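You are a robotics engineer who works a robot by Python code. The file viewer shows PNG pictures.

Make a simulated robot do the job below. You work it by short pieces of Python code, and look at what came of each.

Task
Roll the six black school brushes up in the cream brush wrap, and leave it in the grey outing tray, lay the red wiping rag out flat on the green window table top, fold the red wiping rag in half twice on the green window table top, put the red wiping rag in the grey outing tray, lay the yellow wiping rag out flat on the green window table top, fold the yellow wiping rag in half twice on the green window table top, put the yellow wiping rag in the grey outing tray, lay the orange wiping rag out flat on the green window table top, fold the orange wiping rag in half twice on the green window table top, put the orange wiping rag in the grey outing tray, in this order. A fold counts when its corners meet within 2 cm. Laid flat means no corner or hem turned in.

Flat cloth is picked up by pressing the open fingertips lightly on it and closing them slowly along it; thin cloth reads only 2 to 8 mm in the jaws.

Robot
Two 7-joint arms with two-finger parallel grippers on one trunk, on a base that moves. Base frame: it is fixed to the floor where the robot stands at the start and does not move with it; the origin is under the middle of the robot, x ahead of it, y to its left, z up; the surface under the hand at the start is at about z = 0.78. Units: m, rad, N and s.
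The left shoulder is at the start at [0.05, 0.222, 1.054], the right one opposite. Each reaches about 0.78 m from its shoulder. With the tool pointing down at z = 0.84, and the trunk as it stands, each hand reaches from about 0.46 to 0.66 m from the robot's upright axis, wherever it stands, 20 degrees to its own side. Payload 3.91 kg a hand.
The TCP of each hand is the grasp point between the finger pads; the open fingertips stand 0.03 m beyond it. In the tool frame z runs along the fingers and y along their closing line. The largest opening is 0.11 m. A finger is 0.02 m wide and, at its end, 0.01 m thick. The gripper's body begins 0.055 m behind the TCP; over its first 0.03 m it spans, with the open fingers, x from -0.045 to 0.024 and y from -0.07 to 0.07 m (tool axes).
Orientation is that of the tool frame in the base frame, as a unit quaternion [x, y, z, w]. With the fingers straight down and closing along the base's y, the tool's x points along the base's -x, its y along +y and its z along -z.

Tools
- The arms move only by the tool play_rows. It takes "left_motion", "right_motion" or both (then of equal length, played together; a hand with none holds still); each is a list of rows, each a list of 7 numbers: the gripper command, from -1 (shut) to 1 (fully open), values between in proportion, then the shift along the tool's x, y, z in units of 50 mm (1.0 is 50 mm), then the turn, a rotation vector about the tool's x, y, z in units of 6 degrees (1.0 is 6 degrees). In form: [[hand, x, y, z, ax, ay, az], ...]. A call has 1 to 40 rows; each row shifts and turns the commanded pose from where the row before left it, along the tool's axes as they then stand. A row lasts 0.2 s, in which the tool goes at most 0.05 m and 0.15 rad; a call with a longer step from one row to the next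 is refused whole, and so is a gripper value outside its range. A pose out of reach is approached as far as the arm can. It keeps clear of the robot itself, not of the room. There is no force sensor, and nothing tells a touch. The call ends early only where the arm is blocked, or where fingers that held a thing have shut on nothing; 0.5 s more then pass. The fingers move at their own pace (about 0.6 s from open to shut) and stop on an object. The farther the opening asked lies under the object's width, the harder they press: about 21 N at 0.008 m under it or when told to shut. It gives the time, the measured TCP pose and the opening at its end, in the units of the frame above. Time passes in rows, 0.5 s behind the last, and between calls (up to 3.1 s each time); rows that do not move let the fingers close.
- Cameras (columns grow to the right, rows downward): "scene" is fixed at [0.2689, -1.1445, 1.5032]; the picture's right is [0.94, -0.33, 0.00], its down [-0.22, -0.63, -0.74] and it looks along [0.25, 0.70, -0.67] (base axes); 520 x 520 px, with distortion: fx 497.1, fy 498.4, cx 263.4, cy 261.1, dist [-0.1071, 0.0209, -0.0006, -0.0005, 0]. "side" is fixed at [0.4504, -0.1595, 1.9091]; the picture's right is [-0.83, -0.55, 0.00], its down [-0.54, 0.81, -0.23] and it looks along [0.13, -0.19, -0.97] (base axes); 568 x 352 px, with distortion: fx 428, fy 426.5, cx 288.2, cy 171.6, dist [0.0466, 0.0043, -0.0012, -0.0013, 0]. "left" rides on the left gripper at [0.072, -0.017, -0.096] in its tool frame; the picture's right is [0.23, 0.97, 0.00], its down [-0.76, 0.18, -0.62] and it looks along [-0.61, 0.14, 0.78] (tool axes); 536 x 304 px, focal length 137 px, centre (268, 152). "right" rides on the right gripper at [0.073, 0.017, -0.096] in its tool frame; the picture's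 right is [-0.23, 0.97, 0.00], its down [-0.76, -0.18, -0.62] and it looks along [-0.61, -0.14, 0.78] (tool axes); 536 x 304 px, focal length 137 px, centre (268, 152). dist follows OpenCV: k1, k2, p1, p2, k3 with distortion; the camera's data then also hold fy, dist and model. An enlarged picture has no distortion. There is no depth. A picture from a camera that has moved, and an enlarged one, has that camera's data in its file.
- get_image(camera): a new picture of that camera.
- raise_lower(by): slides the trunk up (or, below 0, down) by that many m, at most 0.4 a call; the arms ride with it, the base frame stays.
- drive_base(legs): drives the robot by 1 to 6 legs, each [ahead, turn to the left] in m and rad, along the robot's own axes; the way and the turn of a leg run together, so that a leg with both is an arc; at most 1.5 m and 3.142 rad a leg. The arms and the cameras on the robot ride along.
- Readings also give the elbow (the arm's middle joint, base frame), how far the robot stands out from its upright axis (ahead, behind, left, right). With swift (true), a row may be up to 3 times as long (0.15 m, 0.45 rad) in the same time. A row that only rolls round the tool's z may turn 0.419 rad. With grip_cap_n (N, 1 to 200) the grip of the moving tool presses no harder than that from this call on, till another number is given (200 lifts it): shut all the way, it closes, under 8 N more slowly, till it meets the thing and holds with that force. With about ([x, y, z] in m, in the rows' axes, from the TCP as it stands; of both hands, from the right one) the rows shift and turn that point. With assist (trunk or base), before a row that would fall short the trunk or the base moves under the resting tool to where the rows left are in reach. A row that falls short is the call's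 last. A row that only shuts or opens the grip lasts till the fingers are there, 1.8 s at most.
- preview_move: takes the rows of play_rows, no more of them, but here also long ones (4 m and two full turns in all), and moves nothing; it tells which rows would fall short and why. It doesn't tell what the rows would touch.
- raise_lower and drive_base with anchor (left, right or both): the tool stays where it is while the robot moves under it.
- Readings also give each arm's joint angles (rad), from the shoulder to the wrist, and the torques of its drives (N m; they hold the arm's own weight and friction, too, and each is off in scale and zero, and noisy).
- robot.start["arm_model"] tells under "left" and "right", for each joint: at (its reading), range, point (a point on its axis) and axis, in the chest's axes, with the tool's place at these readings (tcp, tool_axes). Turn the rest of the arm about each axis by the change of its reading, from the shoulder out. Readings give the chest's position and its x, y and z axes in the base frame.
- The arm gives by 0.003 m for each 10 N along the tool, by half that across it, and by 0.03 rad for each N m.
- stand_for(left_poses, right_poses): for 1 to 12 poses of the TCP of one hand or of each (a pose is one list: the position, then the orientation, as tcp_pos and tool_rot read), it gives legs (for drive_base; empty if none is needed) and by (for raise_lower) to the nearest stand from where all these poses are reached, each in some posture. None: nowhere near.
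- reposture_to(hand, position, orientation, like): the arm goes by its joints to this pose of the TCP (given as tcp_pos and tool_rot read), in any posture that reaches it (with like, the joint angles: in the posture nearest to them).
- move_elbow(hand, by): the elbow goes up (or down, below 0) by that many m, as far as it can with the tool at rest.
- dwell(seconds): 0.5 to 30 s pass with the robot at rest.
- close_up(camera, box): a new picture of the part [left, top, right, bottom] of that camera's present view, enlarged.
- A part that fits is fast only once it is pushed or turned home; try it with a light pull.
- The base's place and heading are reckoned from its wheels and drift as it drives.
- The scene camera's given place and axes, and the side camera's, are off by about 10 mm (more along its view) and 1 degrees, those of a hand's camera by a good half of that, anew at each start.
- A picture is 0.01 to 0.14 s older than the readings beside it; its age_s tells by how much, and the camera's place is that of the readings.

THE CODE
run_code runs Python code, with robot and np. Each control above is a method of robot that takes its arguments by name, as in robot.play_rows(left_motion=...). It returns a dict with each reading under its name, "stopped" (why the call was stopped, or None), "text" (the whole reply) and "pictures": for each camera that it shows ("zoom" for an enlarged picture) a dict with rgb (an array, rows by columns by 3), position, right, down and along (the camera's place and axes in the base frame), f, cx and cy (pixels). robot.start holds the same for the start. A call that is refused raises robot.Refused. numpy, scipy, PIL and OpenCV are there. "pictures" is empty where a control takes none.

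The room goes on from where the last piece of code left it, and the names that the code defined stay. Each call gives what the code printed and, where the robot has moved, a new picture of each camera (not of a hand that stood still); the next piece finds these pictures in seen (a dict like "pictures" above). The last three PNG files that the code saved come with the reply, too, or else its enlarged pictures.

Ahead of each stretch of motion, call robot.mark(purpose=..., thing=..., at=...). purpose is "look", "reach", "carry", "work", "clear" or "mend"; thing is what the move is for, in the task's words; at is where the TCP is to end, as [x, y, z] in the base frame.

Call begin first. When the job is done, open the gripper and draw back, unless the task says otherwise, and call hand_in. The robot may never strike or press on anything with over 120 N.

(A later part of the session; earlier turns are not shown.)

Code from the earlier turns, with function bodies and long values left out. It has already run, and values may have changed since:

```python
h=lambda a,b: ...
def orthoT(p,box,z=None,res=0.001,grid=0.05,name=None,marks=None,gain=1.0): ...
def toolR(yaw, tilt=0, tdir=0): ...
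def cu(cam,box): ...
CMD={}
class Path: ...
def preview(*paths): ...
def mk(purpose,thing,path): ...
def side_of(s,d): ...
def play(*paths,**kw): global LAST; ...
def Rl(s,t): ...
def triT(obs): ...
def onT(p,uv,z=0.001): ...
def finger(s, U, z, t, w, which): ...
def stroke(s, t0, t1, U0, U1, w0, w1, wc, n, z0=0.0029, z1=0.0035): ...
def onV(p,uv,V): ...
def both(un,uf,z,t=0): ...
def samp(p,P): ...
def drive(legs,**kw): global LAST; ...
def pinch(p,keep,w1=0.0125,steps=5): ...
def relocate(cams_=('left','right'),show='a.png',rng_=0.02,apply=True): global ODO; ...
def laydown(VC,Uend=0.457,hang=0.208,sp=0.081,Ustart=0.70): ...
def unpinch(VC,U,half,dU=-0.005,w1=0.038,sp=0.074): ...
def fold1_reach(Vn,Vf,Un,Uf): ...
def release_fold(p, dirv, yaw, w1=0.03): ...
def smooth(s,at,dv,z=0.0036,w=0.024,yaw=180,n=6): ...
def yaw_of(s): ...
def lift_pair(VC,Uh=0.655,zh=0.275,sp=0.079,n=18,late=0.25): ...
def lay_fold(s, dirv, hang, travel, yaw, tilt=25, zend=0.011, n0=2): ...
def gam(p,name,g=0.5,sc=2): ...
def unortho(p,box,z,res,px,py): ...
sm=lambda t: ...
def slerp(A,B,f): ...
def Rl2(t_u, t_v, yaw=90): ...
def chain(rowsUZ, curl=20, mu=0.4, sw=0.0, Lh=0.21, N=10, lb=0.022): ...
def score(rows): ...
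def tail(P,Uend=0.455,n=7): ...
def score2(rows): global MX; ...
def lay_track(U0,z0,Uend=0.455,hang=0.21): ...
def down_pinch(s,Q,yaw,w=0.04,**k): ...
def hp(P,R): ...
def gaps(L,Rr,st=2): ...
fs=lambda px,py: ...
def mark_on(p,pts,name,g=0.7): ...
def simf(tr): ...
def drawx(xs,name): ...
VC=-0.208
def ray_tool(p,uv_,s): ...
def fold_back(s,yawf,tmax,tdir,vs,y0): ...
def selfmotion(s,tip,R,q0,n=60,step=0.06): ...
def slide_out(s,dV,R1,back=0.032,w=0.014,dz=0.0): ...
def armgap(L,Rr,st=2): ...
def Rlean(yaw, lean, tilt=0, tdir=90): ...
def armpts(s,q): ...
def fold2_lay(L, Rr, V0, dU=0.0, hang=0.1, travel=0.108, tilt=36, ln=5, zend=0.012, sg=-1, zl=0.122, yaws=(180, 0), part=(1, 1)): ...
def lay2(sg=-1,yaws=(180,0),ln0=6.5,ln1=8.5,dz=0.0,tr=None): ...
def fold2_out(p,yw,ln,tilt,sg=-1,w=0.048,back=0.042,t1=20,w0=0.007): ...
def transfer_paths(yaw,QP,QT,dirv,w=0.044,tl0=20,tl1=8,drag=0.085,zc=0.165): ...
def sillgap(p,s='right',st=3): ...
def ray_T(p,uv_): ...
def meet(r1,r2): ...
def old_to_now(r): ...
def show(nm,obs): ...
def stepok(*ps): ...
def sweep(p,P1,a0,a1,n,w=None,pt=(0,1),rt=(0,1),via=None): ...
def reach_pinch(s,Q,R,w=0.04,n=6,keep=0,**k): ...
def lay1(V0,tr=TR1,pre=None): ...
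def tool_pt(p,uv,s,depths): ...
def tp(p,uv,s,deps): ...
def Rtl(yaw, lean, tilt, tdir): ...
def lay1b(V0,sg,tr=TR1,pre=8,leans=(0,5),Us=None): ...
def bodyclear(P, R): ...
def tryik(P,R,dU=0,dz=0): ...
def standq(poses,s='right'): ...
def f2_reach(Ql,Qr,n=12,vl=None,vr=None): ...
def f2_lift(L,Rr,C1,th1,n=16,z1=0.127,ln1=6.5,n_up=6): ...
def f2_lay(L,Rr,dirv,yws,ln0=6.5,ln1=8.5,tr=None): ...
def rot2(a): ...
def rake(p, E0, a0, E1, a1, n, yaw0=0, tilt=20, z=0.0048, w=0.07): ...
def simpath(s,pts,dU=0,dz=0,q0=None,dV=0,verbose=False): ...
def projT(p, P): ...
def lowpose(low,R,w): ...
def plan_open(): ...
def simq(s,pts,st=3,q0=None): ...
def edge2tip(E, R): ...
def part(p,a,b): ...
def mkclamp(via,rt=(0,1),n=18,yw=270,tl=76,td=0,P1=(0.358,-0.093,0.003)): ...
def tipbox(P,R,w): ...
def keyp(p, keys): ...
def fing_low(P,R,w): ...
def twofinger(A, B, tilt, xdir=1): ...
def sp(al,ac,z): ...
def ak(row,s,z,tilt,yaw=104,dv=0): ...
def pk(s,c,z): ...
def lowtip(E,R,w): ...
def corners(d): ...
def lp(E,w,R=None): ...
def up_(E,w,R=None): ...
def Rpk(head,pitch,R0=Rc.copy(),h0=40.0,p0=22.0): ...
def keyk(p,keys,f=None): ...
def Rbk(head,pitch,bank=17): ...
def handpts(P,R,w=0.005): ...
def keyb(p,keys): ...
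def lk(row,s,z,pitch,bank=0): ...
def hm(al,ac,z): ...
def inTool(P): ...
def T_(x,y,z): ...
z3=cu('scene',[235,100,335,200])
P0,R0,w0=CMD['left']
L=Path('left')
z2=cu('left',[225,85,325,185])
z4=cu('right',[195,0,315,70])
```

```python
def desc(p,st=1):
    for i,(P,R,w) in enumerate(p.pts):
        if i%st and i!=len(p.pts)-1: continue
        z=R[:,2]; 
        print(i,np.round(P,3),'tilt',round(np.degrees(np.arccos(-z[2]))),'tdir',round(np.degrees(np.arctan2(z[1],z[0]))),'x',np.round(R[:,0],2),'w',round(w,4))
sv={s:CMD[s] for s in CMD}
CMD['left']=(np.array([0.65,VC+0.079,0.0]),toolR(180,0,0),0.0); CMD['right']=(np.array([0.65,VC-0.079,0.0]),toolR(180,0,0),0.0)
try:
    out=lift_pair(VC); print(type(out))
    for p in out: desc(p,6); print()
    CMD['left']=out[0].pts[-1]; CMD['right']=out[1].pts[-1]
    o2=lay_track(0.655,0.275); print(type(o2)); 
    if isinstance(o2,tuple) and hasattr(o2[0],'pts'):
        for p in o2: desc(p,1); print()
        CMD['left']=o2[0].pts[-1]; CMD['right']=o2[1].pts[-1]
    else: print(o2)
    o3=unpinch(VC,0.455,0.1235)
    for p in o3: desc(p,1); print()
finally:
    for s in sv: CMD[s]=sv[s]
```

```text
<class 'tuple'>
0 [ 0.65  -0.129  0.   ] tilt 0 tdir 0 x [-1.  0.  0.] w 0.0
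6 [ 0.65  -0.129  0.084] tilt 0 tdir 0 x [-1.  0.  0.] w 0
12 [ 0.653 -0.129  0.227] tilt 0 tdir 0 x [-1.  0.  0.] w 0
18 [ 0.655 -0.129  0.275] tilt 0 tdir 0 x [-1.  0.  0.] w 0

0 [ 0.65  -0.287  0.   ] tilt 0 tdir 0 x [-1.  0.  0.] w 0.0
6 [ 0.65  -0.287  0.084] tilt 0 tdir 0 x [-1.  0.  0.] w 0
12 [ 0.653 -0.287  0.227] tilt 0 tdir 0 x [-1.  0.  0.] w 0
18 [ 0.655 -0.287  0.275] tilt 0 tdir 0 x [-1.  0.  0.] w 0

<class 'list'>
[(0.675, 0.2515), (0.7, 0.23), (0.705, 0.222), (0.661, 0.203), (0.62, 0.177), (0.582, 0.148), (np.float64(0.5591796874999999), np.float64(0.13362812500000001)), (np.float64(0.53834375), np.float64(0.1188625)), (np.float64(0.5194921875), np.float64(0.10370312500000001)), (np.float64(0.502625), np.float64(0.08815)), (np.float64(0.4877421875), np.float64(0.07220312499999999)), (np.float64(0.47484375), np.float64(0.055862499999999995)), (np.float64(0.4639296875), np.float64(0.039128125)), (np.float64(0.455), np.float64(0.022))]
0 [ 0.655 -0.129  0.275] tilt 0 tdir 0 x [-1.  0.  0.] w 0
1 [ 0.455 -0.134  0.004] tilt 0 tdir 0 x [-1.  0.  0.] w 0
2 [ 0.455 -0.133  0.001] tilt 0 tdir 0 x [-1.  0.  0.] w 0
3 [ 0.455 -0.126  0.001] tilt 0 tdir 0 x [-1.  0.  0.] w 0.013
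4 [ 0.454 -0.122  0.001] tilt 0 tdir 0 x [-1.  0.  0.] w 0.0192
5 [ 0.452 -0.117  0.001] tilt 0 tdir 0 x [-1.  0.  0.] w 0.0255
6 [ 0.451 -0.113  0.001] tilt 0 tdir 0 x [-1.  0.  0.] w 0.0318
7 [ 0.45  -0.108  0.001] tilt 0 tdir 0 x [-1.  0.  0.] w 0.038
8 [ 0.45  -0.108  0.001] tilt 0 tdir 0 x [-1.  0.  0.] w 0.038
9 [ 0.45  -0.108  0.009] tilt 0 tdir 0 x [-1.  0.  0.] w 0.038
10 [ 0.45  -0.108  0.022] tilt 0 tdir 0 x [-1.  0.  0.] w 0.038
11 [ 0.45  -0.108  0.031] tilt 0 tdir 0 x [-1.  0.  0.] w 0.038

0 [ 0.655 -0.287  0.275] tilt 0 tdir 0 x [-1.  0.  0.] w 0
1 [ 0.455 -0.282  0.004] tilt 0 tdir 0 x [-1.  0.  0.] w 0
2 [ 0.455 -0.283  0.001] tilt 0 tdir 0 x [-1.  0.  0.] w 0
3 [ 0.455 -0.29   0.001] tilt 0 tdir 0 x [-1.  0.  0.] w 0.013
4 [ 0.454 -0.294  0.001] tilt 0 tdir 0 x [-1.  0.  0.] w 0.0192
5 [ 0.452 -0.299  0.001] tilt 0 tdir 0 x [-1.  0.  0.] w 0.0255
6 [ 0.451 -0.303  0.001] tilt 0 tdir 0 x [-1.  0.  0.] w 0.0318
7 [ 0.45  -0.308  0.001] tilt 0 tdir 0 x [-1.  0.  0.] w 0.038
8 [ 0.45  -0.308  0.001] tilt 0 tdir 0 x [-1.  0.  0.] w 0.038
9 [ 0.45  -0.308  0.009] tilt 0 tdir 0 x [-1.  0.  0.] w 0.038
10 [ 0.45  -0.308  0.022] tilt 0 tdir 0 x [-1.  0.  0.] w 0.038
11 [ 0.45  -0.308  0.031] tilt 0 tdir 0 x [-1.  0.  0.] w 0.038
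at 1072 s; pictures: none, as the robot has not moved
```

```python
L=Path('left'); Rr=Path('right')
keyp(L,[(0,*CMD['left'][0],155,70,-25,0.0),(5,0.672,-0.205,0.215,148,66,-30,0.0),(11,0.657,-0.132,0.272,122,42,-30,0.0),(18,0.655,-0.103,0.272,90,4,0,0.0)])
keyp(Rr,[(0,*CMD['right'][0],158,38,-22,0.0),(5,0.672,-0.274,0.375,160,36,-20,0.0),(11,0.66,-0.286,0.345,170,22,-10,0.0),(18,0.655,-0.287,0.278,180,0,0,0.0)])
print(len(L.pts),len(Rr.pts),stepok(L,Rr))
print(np.round([np.linalg.norm(a[0]-b[0]) for a,b in zip(L.pts,Rr.pts)],3))
r=preview(L,Rr); print(r['text'][:400])
armgap(L,Rr)
b,Q=simpath('left',L.pts); print(b); print(np.round(Q[::3],2))
b,Q=simpath('right',Rr.pts); print(b); print(np.round(Q[::3],2))
```

```text
max step 0.135 0.02
19 19 True
[0.191 0.185 0.18  0.177 0.175 0.174 0.172 0.168 0.166 0.165 0.167 0.17  0.174 0.176 0.179 0.181 0.183 0.184 0.184]
18 rows: every row is in reach
every row is in reach
(0, 107, (0.31)) (2, 103, (0.31)) (4, 101, (0.33)) (6, 100, (0.33)) (8, 93, (0.36)) (10, 85, (0.37)) (12, 82, (0.38)) (14, 76, (0.38)) (16, 71, (0.38)) (18, 72, (0.38))
[ 2.3   0.28 -2.06  1.19  2.25 -1.59 -0.82] [ 2.    0.24 -1.5   1.04 -1.29  1.92 -2.28]
[]
[[ 1.89  0.27 -1.93  1.91  0.42 -1.03  1.78]
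 [ 1.97  0.47 -1.95  2.05  0.47 -0.9   1.71]
 [ 2.15  0.6  -2.03  2.12  0.7  -0.76  1.48]
 [ 2.51  0.59 -2.24  2.02  1.46 -0.59  0.73]
 [ 2.5   0.57 -2.15  1.81  1.95 -0.87  0.01]
 [ 2.43  0.45 -2.1   1.56  2.11 -1.22 -0.4 ]
 [ 2.3   0.28 -2.06  1.19  2.25 -1.59 -0.82]]
[]
[[ 2.24  0.16 -1.59  1.24 -1.64  1.78 -1.77]
 [ 2.25  0.2  -1.58  1.27 -1.62  1.79 -1.78]
 [ 2.24  0.24 -1.56  1.3  -1.59  1.79 -1.81]
 [ 2.2   0.29 -1.52  1.3  -1.51  1.8  -1.92]
 [ 2.14  0.3  -1.5   1.25 -1.43  1.82 -2.04]
 [ 2.08  0.29 -1.49  1.16 -1.35  1.86 -2.15]
 [ 2.    0.24 -1.5   1.04 -1.29  1.92 -2.28]]
at 1072 s; pictures: scene, side
```

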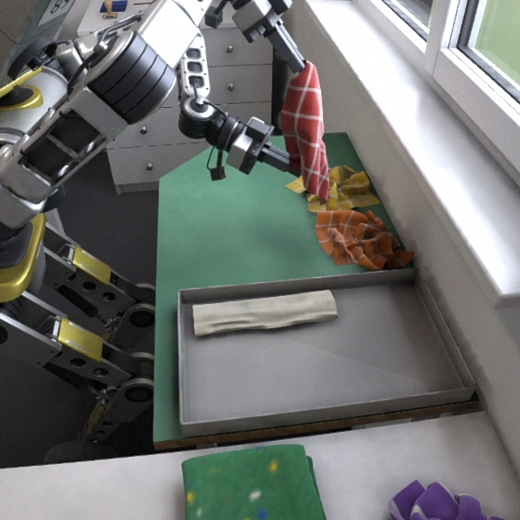

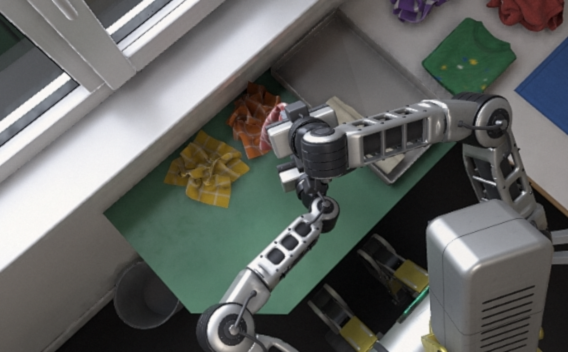

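```python
L=Path('left'); Rr=Path('right')
keyp(L,[(0,*CMD['left'][0],155,70,-25,0.0),(5,0.672,-0.205,0.215,148,66,-30,0.0),(11,0.657,-0.132,0.272,122,44,-28,0.0),(18,0.655,-0.103,0.272,90,10,0,0.0)])
keyp(Rr,[(0,*CMD['right'][0],158,38,-22,0.0),(5,0.672,-0.274,0.375,160,36,-20,0.0),(11,0.66,-0.286,0.345,170,25,-10,0.0),(18,0.655,-0.287,0.278,180,10,0,0.0)])
assert stepok(L,Rr)
mk('carry','red wiping rag',L)
r=play(L,Rr)
z3=cu('scene',[215,70,345,230]); gam(z3,'a.png',0.7,2)
z5=cu('side',[200,90,340,230]); gam(z5,'b.png',0.7,2)
```

```text
max step 0.129 0.02
left tip [ 0.6538 -0.1025  0.2718] err mm [-1.2  0.5 -0.2] rot err [-0.3  0.3 -0.2] w 0.0019 q [ 2.33  0.34 -2.02  1.32  2.16 -1.51 -0.74] tq [12.07, 0.58, 4.08, -3.14]
right tip [ 0.6539 -0.2864  0.2773] err mm [-1.1  0.6 -0.7] rot err [ 0.2 -0.1 -0.1] w 0.0022 q [ 2.02  0.35 -1.49  1.29 -1.37  1.8  -2.16] tq [13.93, 0.65, 5.67, -0.9]
at 1077 s; pictures: scene, right, left, side, a.png, b.png
```

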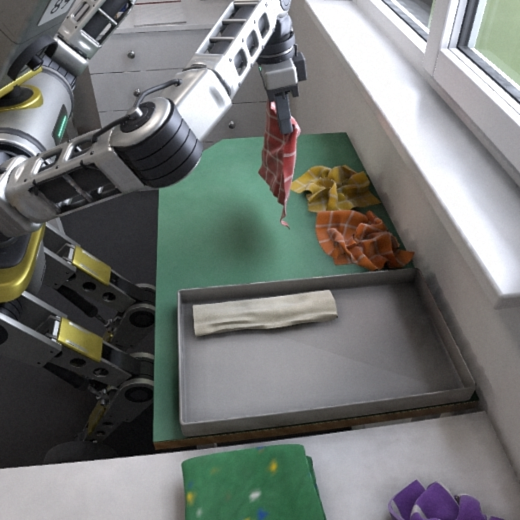

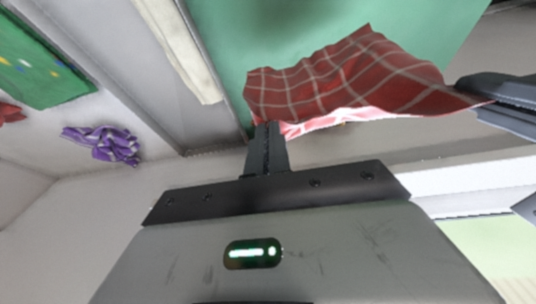

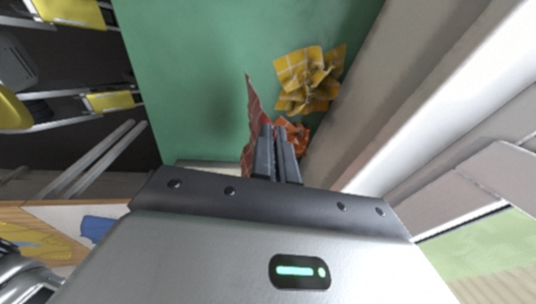

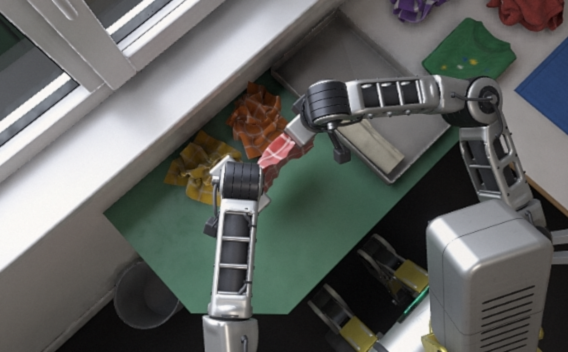

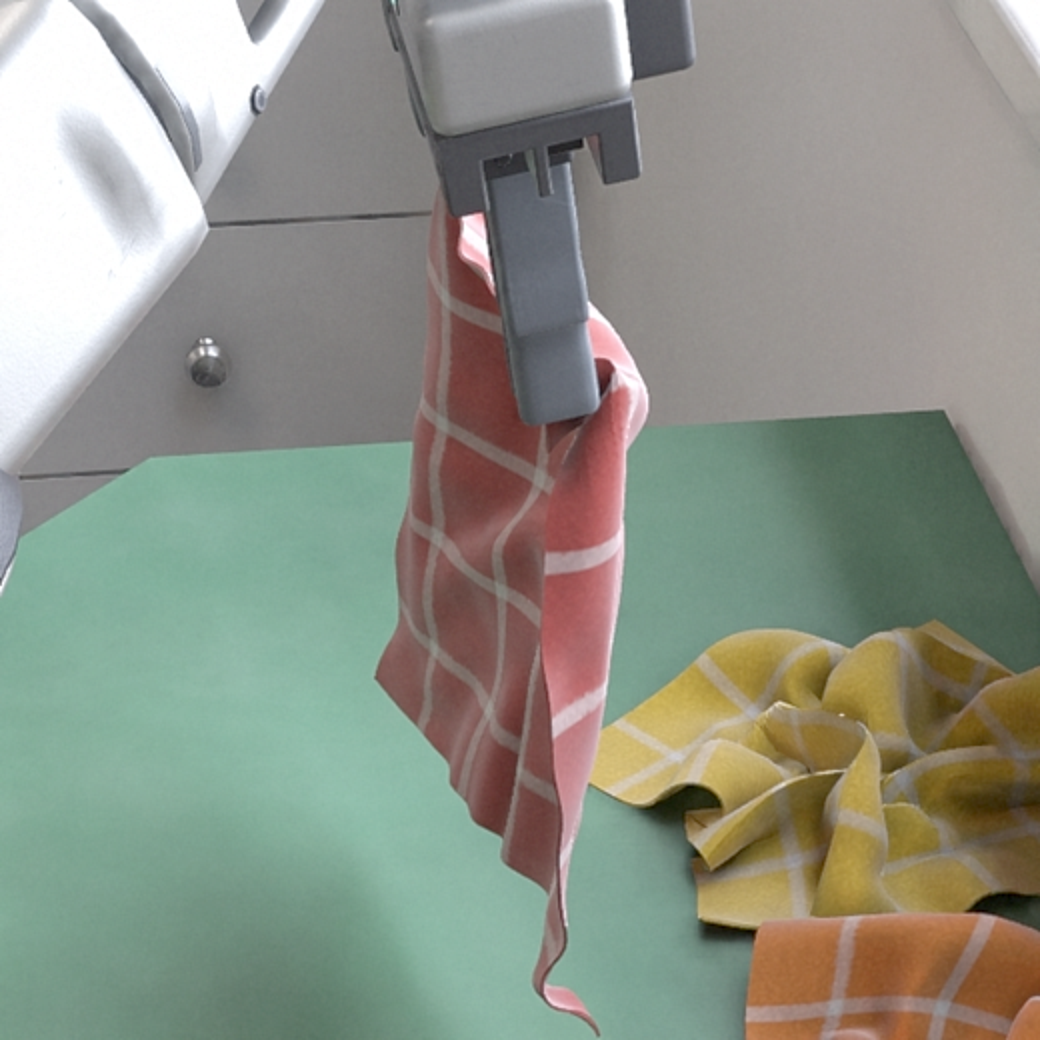

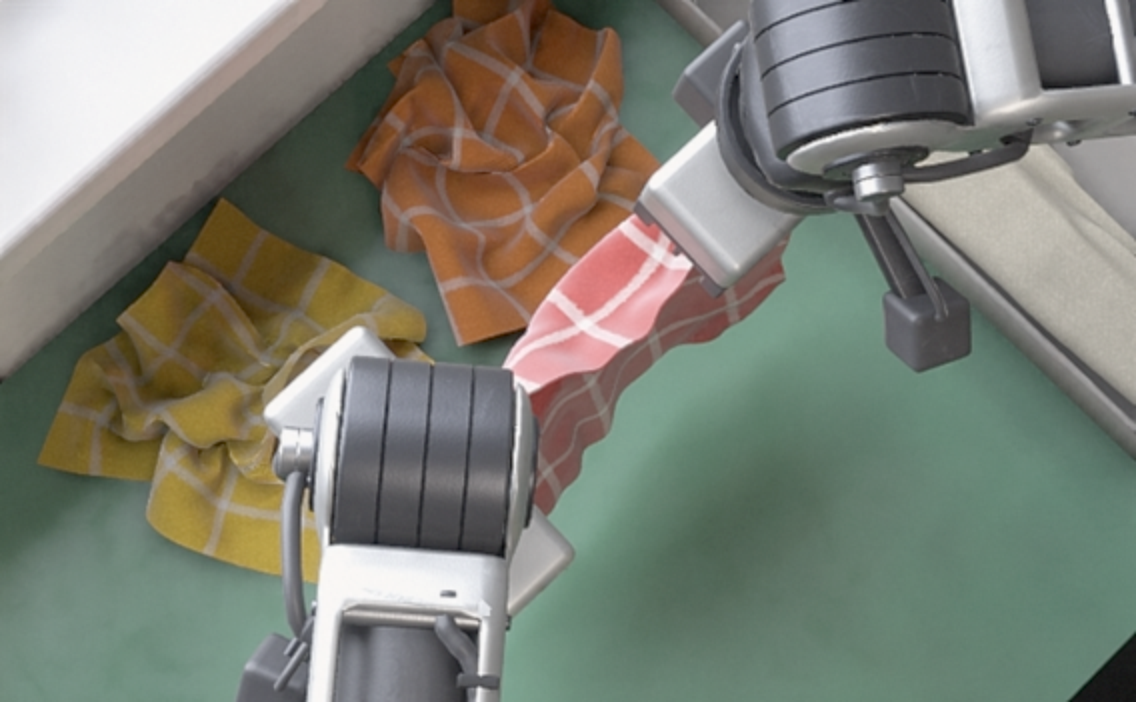

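```python
z4=cu('right',[230,10,536,184]); gam(z4,'a.png',0.7,2)
z6=cu('right',[230,90,340,152]); gam(z6,'b.png',0.7,2)
z2=cu('left',[200,60,340,190]); gam(z2,'c.png',0.7,2)
```

```text
at 1077 s; pictures: a.png, b.png, c.png
```

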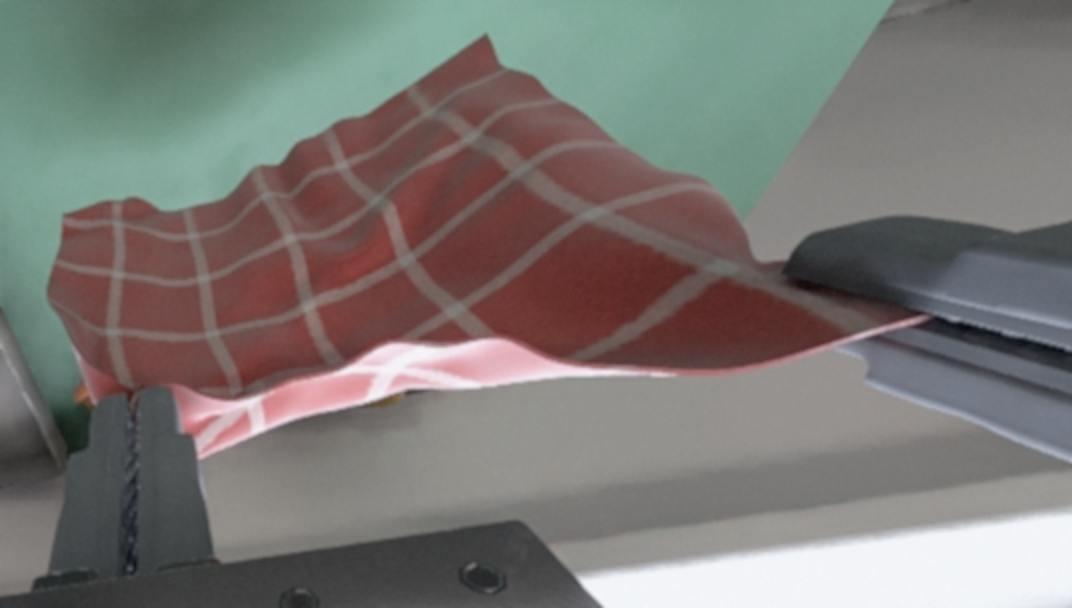

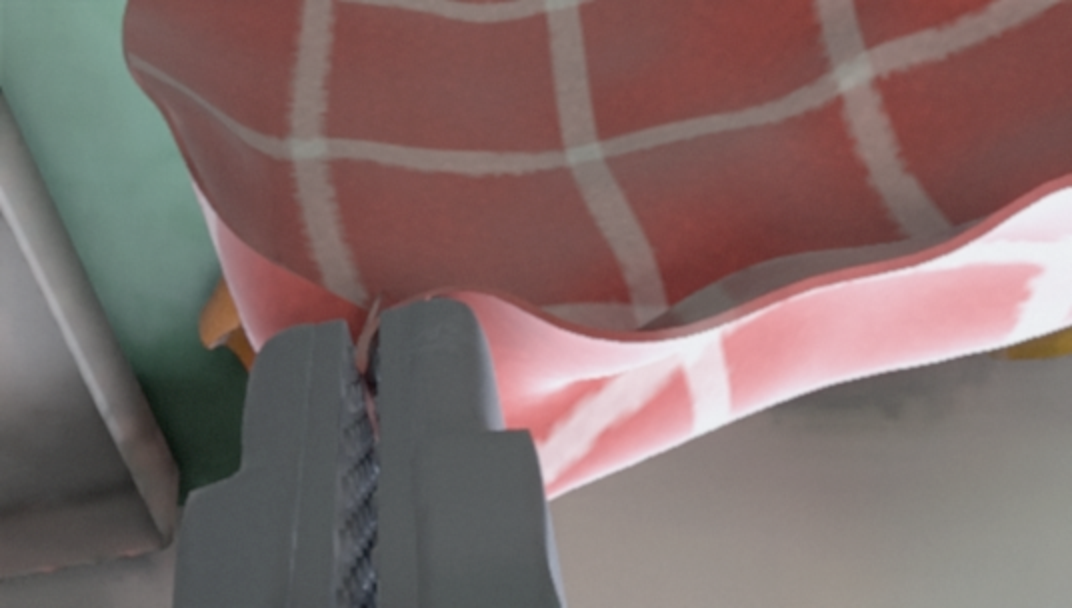

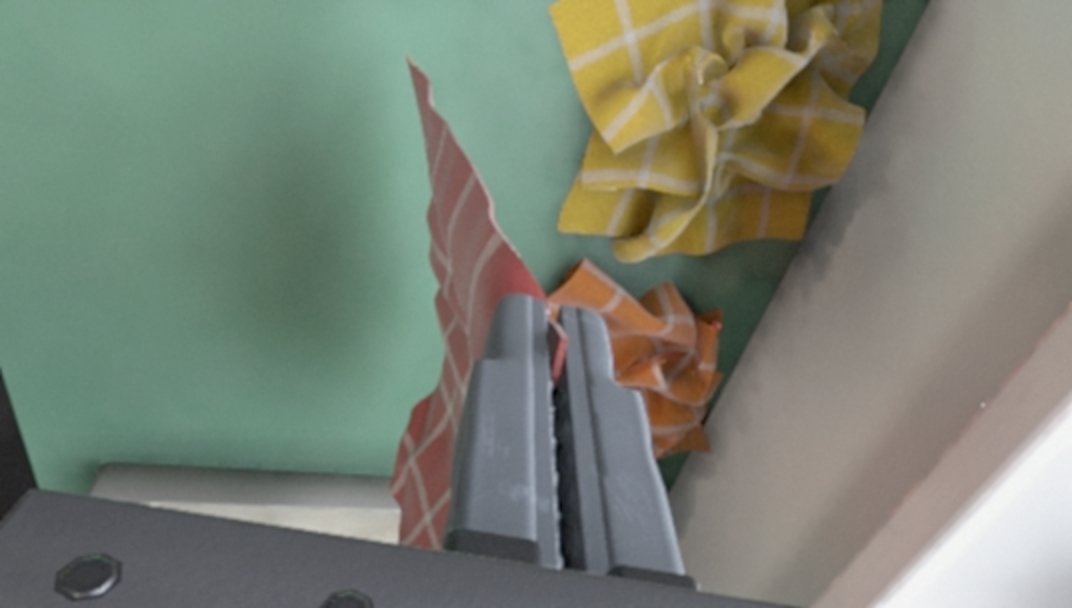

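```python
tr=lay_track(0.655,0.276)
L=Path('left'); Rr=Path('right')
for i,(U,z) in enumerate(tr):
    f=(i+1)/len(tr); g=min(1,(i+1)/3)
    L.add(np.array([U+0.007*f,-0.103+0.006*g,z-0.006]),toolR(90,10,0),0.0)
    Rr.add(np.array([U,-0.287-0.005*g,z]),toolR(180,10*(1-max(0,(f-0.5)*2)),0),0.0)
print(stepok(L,Rr))
r=preview(L,Rr); print(r['text'][:400])
armgap(L,Rr)
print(sillgap(L,'left'),sillgap(Rr,'right'))
```

```text
max step 0.025 0.049
True
14 rows: every row is in reach
every row is in reach
(0, 72, (0.35)) (2, 79, (0.3)) (4, 83, (0.28)) (6, 83, (0.23)) (8, 83, (0.2)) (10, 83, (0.21)) (12, 83, (0.16)) (14, 83, (0.15))
[ 2.2   0.4  -2.34  2.38  1.46 -0.87  0.28] [ 1.63  0.6  -1.74  2.24 -1.62  1.44 -1.5 ]
sill/wall [(0, 175, 211), (3, 104, 160), (6, 219, 281), (9, 284, 342), (12, 335, 385), (14, 359, 404)] [ 2.2   0.4  -2.34  2.38  1.46 -0.87  0.28]
sill/wall [(0, 190, 227), (3, 121, 177), (6, 238, 300), (9, 299, 358), (12, 339, 396), (14, 352, 412)] [ 1.63  0.6  -1.74  2.24 -1.62  1.44 -1.5 ]
None None
at 1077 s; pictures: scene, side
```

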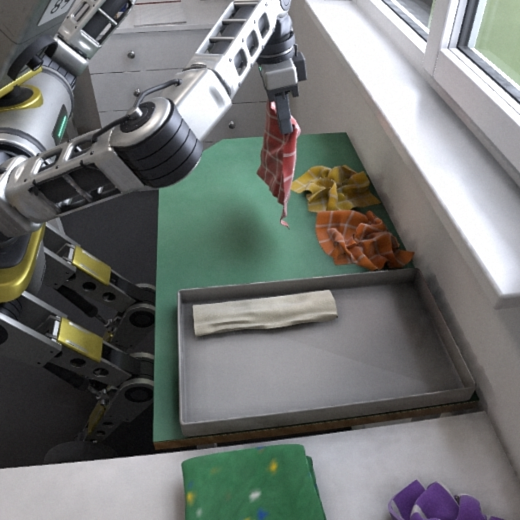

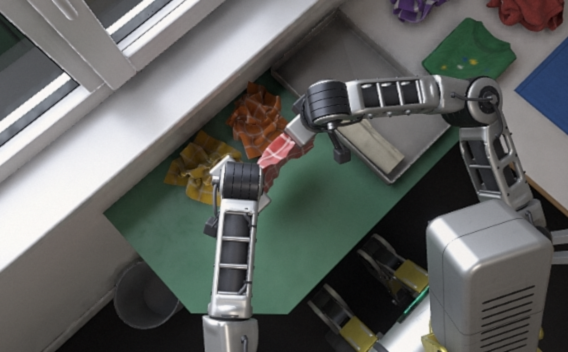

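```python
print('c3',triT([(z4,h(487,35)),(z3,h(377,678)),(z2,h(408,58))]))
print('c4',triT([(z4,h(64,214)),(z3,h(598,1036))]))
print('c4b',triT([(z4,h(130,198)),(z3,h(535,980))]))
```

```text
c3 (array([ 0.629 , -0.0902,  0.0615]), array([0.0008, 0.0022, 0.0014]))
c4 (array([ 0.6604, -0.3237,  0.0826]), array([0.0096, 0.0096]))
c4b (array([ 0.6553, -0.2842,  0.0759]), array([0.0019, 0.0019]))
at 1077 s; pictures: none, as the robot has not moved
```

```python
mk('carry','red wiping rag',L)
r=play(L,Rr)
z3=cu('scene',[150,130,330,290]); gam(z3,'a.png',0.7,2)
z2=cu('left',[180,40,400,200]); gam(z2,'b.png',0.7,2)
z4=cu('right',[150,40,536,220]); gam(z4,'c.png',0.7,2)
```

```text
left tip [ 0.4602 -0.0963  0.0163] err mm [-1.8  0.7  0.3] rot err [ 0.2 -0.1  0. ] w 0.0019 q [ 2.1   0.48 -2.24  2.39  1.42 -1.    0.27] tq [9.11, -0.25, 3.89, -0.74]
right tip [ 0.4531 -0.2919  0.0207] err mm [-1.9  0.1 -1.3] rot err [-0.   0.1  0. ] w 0.0022 q [ 1.62  0.6  -1.74  2.25 -1.62  1.44 -1.49] tq [11.1, 0.56, 5.82, 0.81]
at 1080 s; pictures: scene, right, left, side, a.png, b.png, c.png
```

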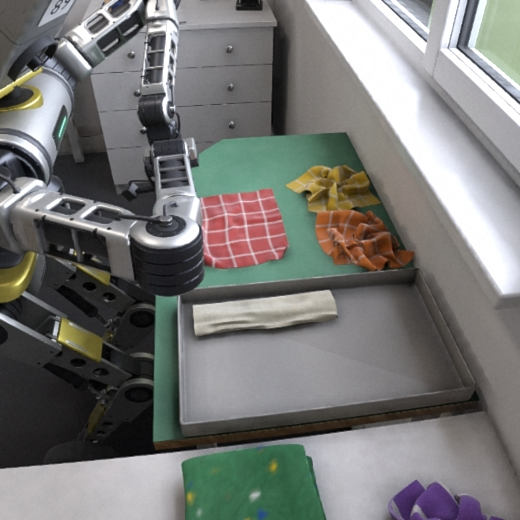

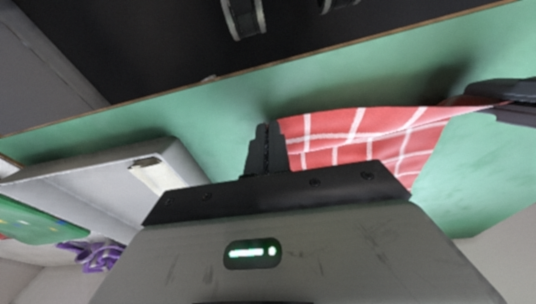

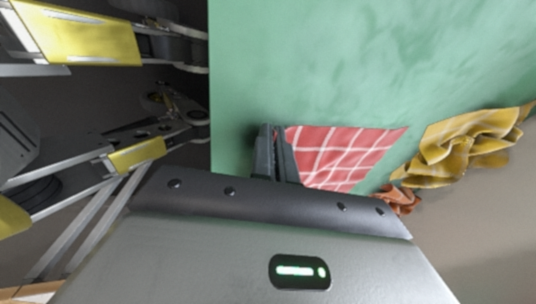

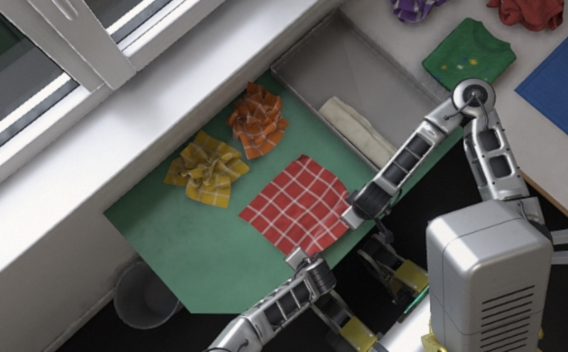

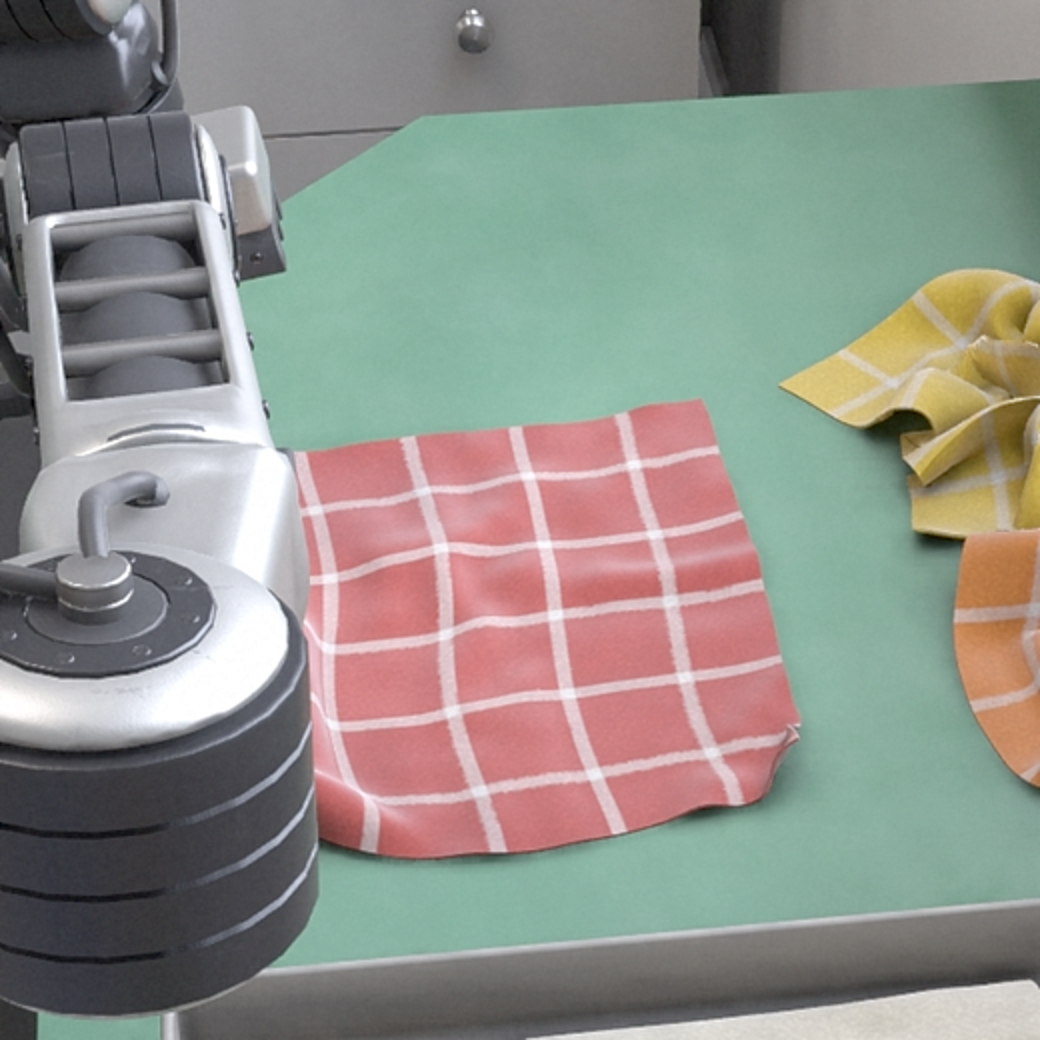

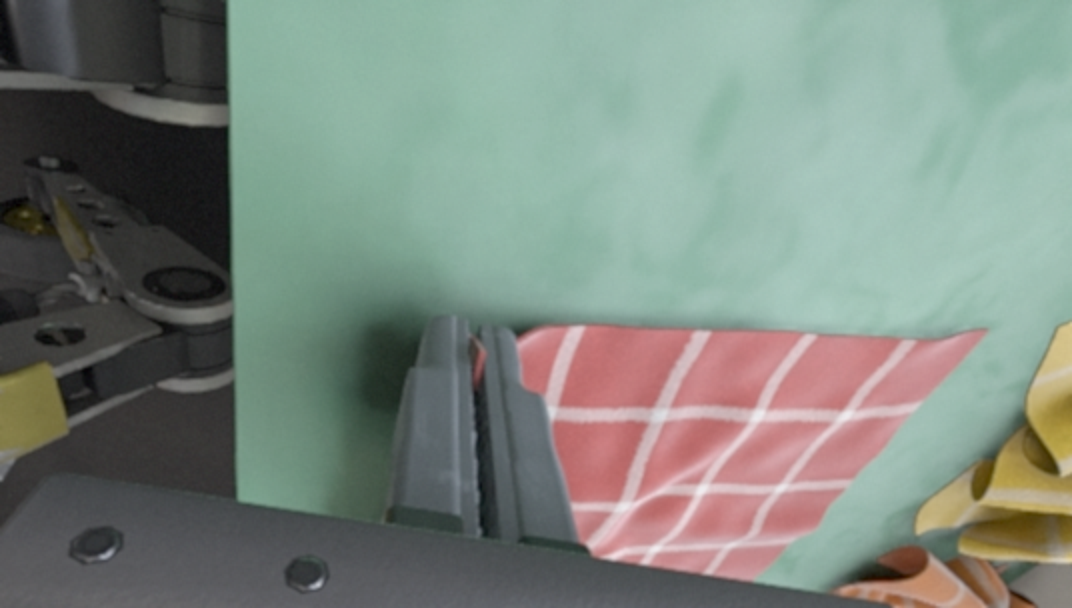

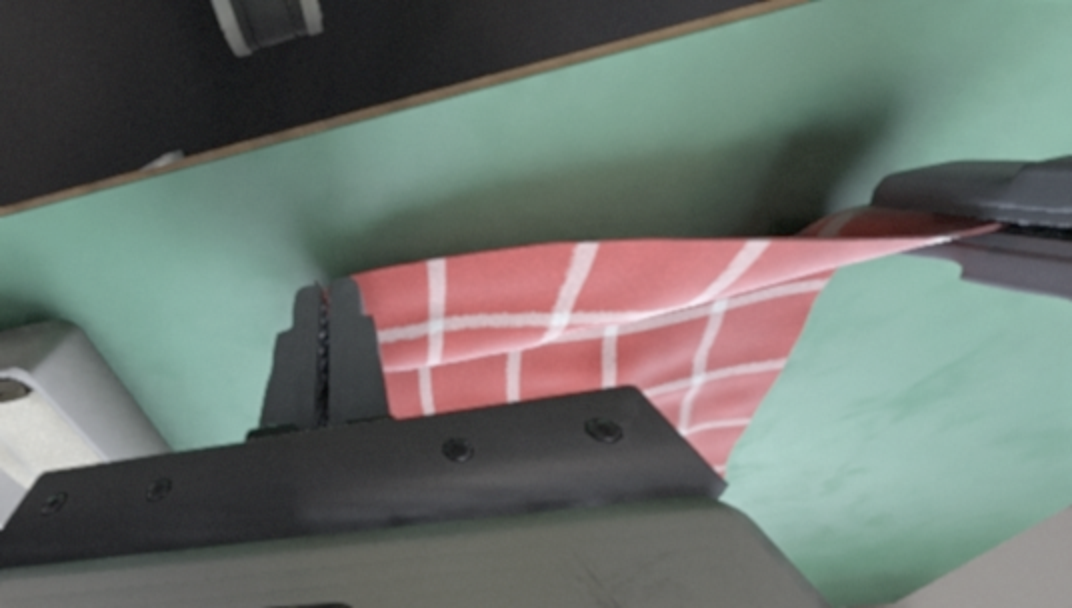

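```python
z3=cu('scene',[262,235,302,275]); gam(z3,'a.png',0.7,2)
z5=cu('side',[280,140,335,185]); gam(z5,'b.png',0.7,2)
pd_=cu('side',[220,130,400,280]); orthoT(pd_,(0.40,0.76,-0.40,-0.02),name='c.png',res=0.0005)
```

```text
at 1080 s; pictures: a.png, b.png, c.png
```

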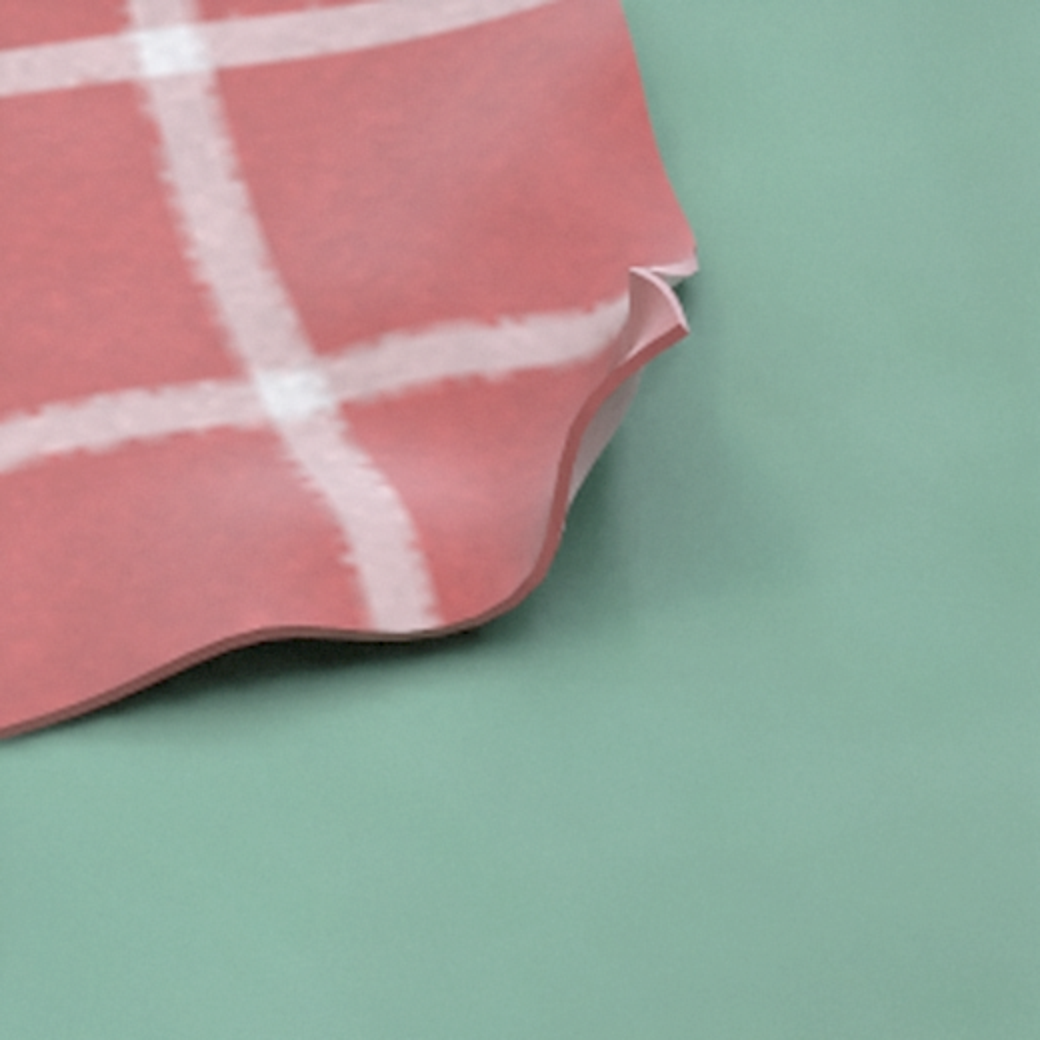

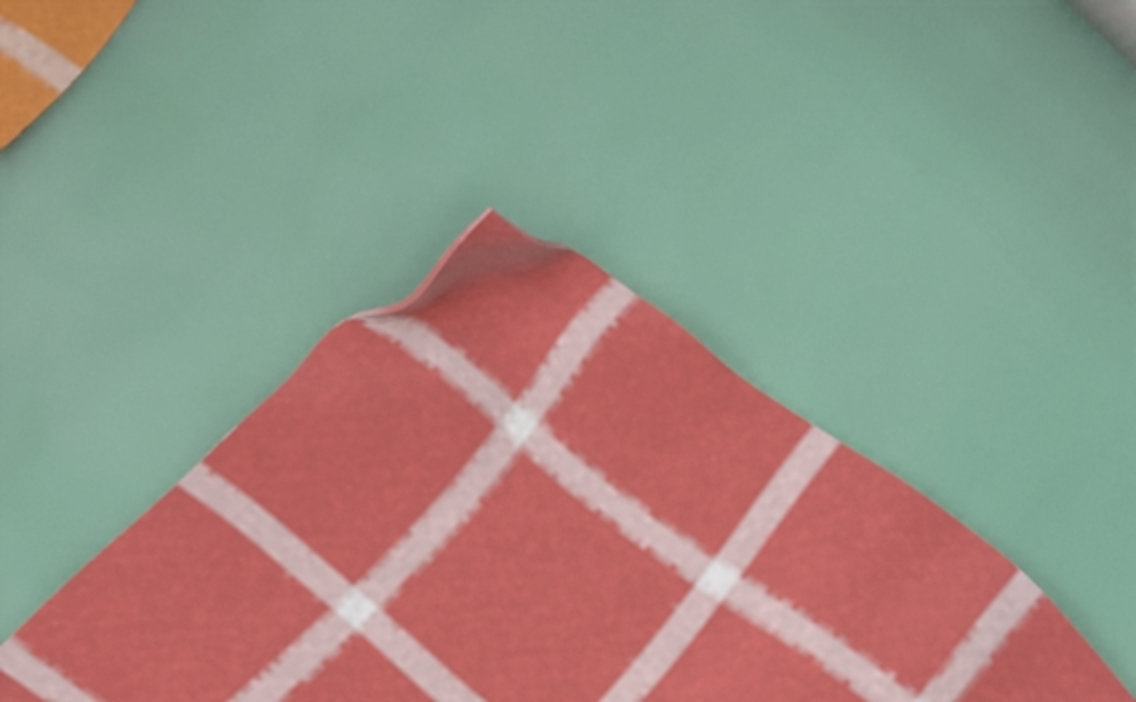

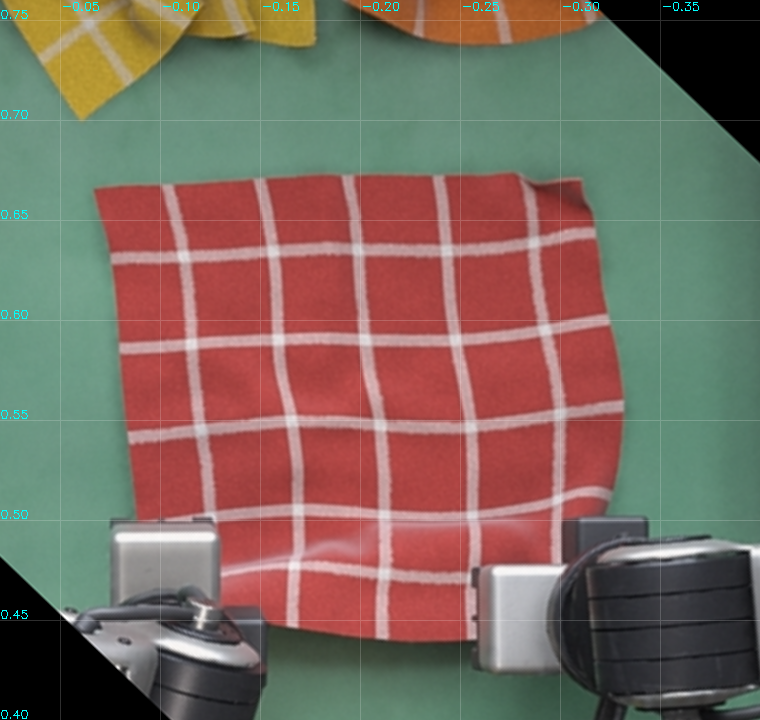

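```python
L=Path('left'); Rr=Path('right')
Lk=[(0.452,-0.101,0.008,7,0.0),(0.444,-0.104,0.004,4,0.0),(0.443,-0.104,0.0035,2,0.0),(0.437,-0.104,0.0035,0,0.013),(0.431,-0.104,0.004,-2,0.020),(0.423,-0.104,0.0045,-4,0.020),(0.415,-0.104,0.005,-6,0.020),(0.409,-0.104,0.005,-7,0.020),(0.409,-0.104,0.005,-7,0.020),(0.411,-0.104,0.014,-6,0.020),(0.418,-0.10,0.030,-4,0.024),(0.428,-0.095,0.045,-2,0.03)]
Rk=[(0.453,-0.292,0.011,0.0),(0.452,-0.292,0.004,0.0),(0.452,-0.292,0.0012,0.0),(0.452,-0.299,0.0012,0.013),(0.452,-0.303,0.0012,0.0192),(0.451,-0.307,0.0012,0.0255),(0.451,-0.311,0.0012,0.0318),(0.451,-0.315,0.0012,0.038),(0.451,-0.315,0.0012,0.038),(0.451,-0.315,0.010,0.038),(0.452,-0.315,0.025,0.038),(0.456,-0.315,0.040,0.038)]
for U,V,z,t,w in Lk: L.add(np.array([U,V,z]),toolR(90,abs(t),0 if t>=0 else 180),w)
for U,V,z,w in Rk: Rr.add(np.array([U,V,z]),toolR(180,0,0),w)
print(stepok(L,Rr)); r=preview(L,Rr); print(r['text'][:200])
assert 'every row' in r['text']
mk('clear','red wiping rag',L)
r=play(L,Rr)
z2=cu('left',[180,40,400,200]); gam(z2,'b.png',0.7,2)
z4=cu('right',[150,40,536,220]); gam(z4,'c.png',0.7,2)
pd_=cu('side',[220,130,400,280]); orthoT(pd_,(0.38,0.76,-0.40,-0.02),name='a.png',res=0.0005)
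```

```text
max step 0.052 0.018
True
12 rows: every row is in reach
every row is in reach
left tip [ 0.4268 -0.0942  0.0456] err mm [-1.2  0.8  0.6] rot err [-0.2 -0.2  0.1] w 0.0298 q [ 2.12  0.57 -2.14  2.36  1.78 -1.08  0.03] tq [8.23, -0.73, 3.54, -0.79]
right tip [ 0.4549 -0.3144  0.0394] err mm [-1.1  0.6 -0.6] rot err [0.3 0.1 0. ] w 0.0381 q [ 1.67  0.7  -1.72  2.28 -1.57  1.45 -1.56] tq [9.75, 0.13, 5.25, 0.18]
at 1083 s; pictures: scene, right, left, side, b.png, c.png, a.png
```

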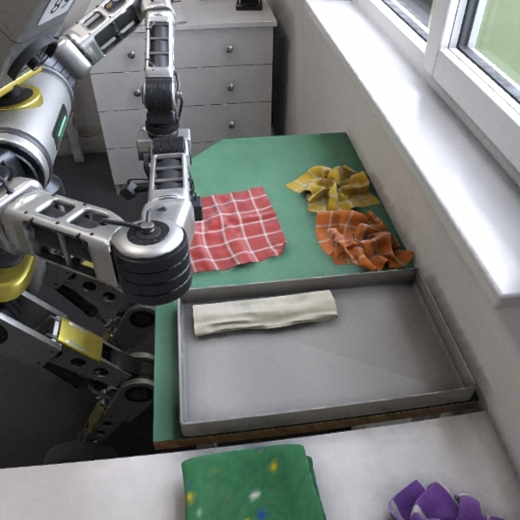

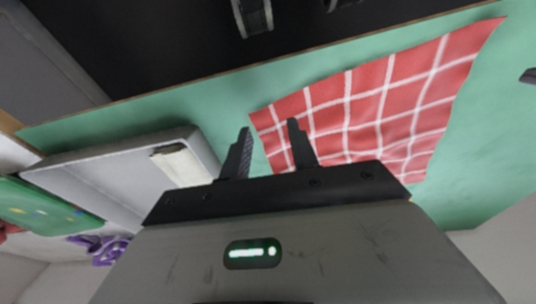

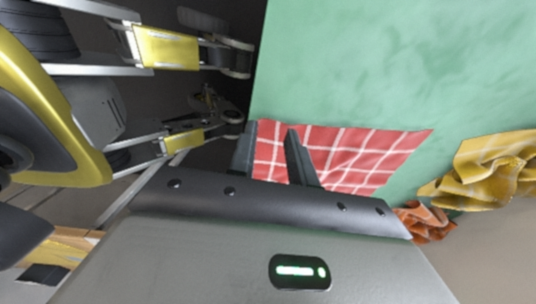

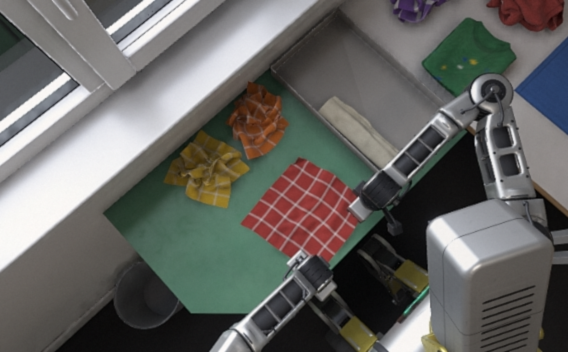

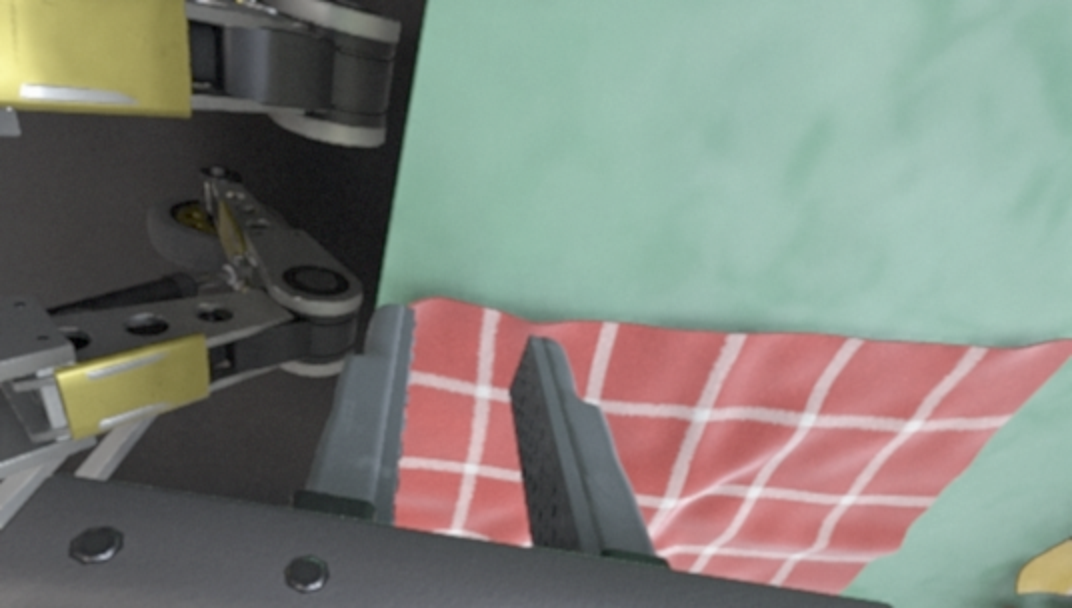

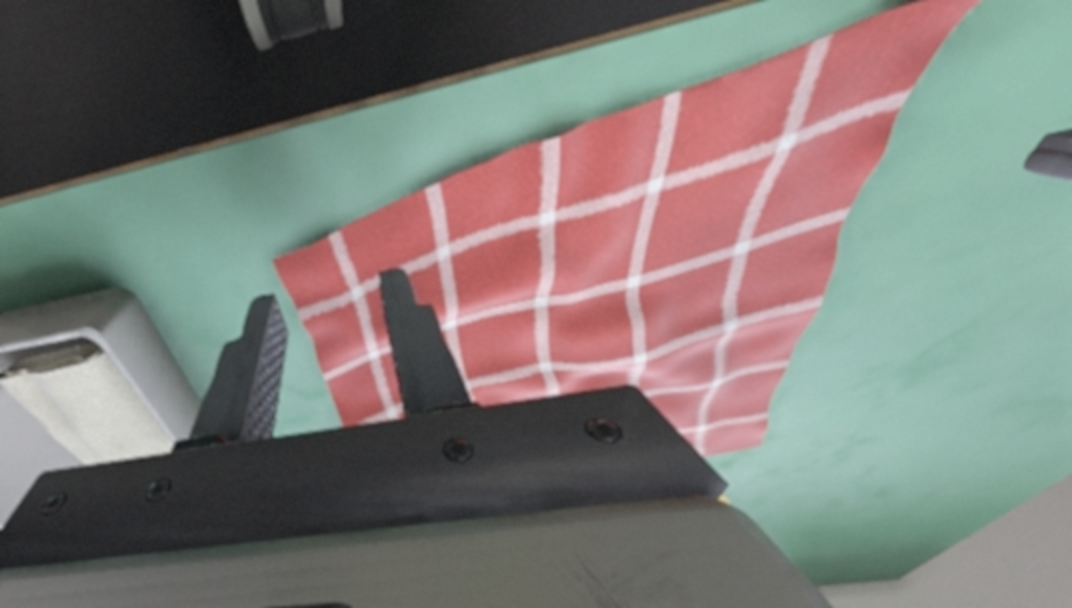

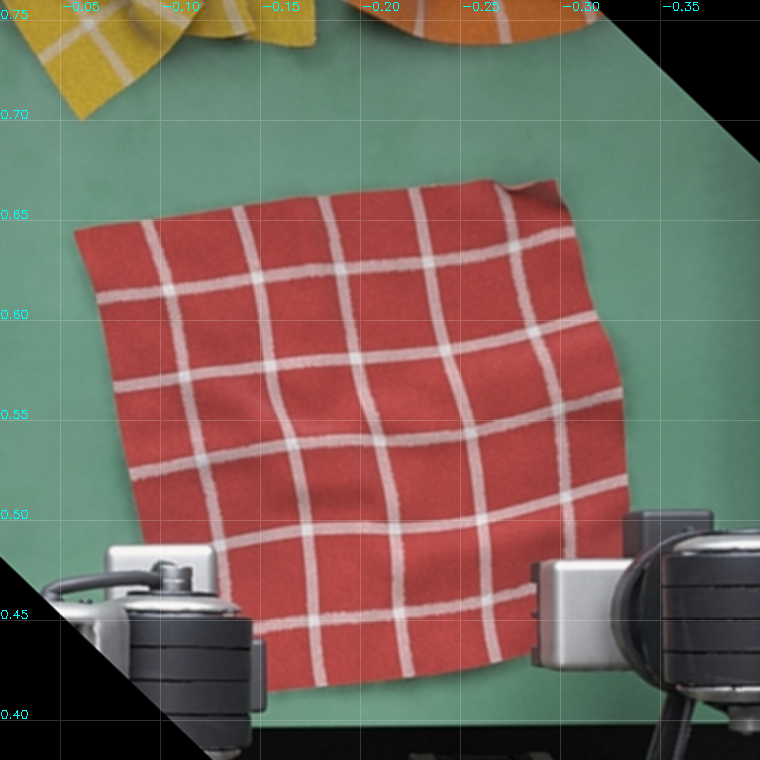

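```python
z3=cu('scene',[180,165,300,285]); gam(z3,'a.png',0.8,2)
z5=cu('side',[230,140,380,275]); gam(z5,'b.png',0.8,2)
z2=cu('left',[220,90,460,226]); gam(z2,'c.png',0.8,2)
print('c1',onT(z4,h(275,260),0.002))
```

```text
c1 [ 0.4466 -0.3402  0.002 ]
at 1083 s; pictures: a.png, b.png, c.png
```

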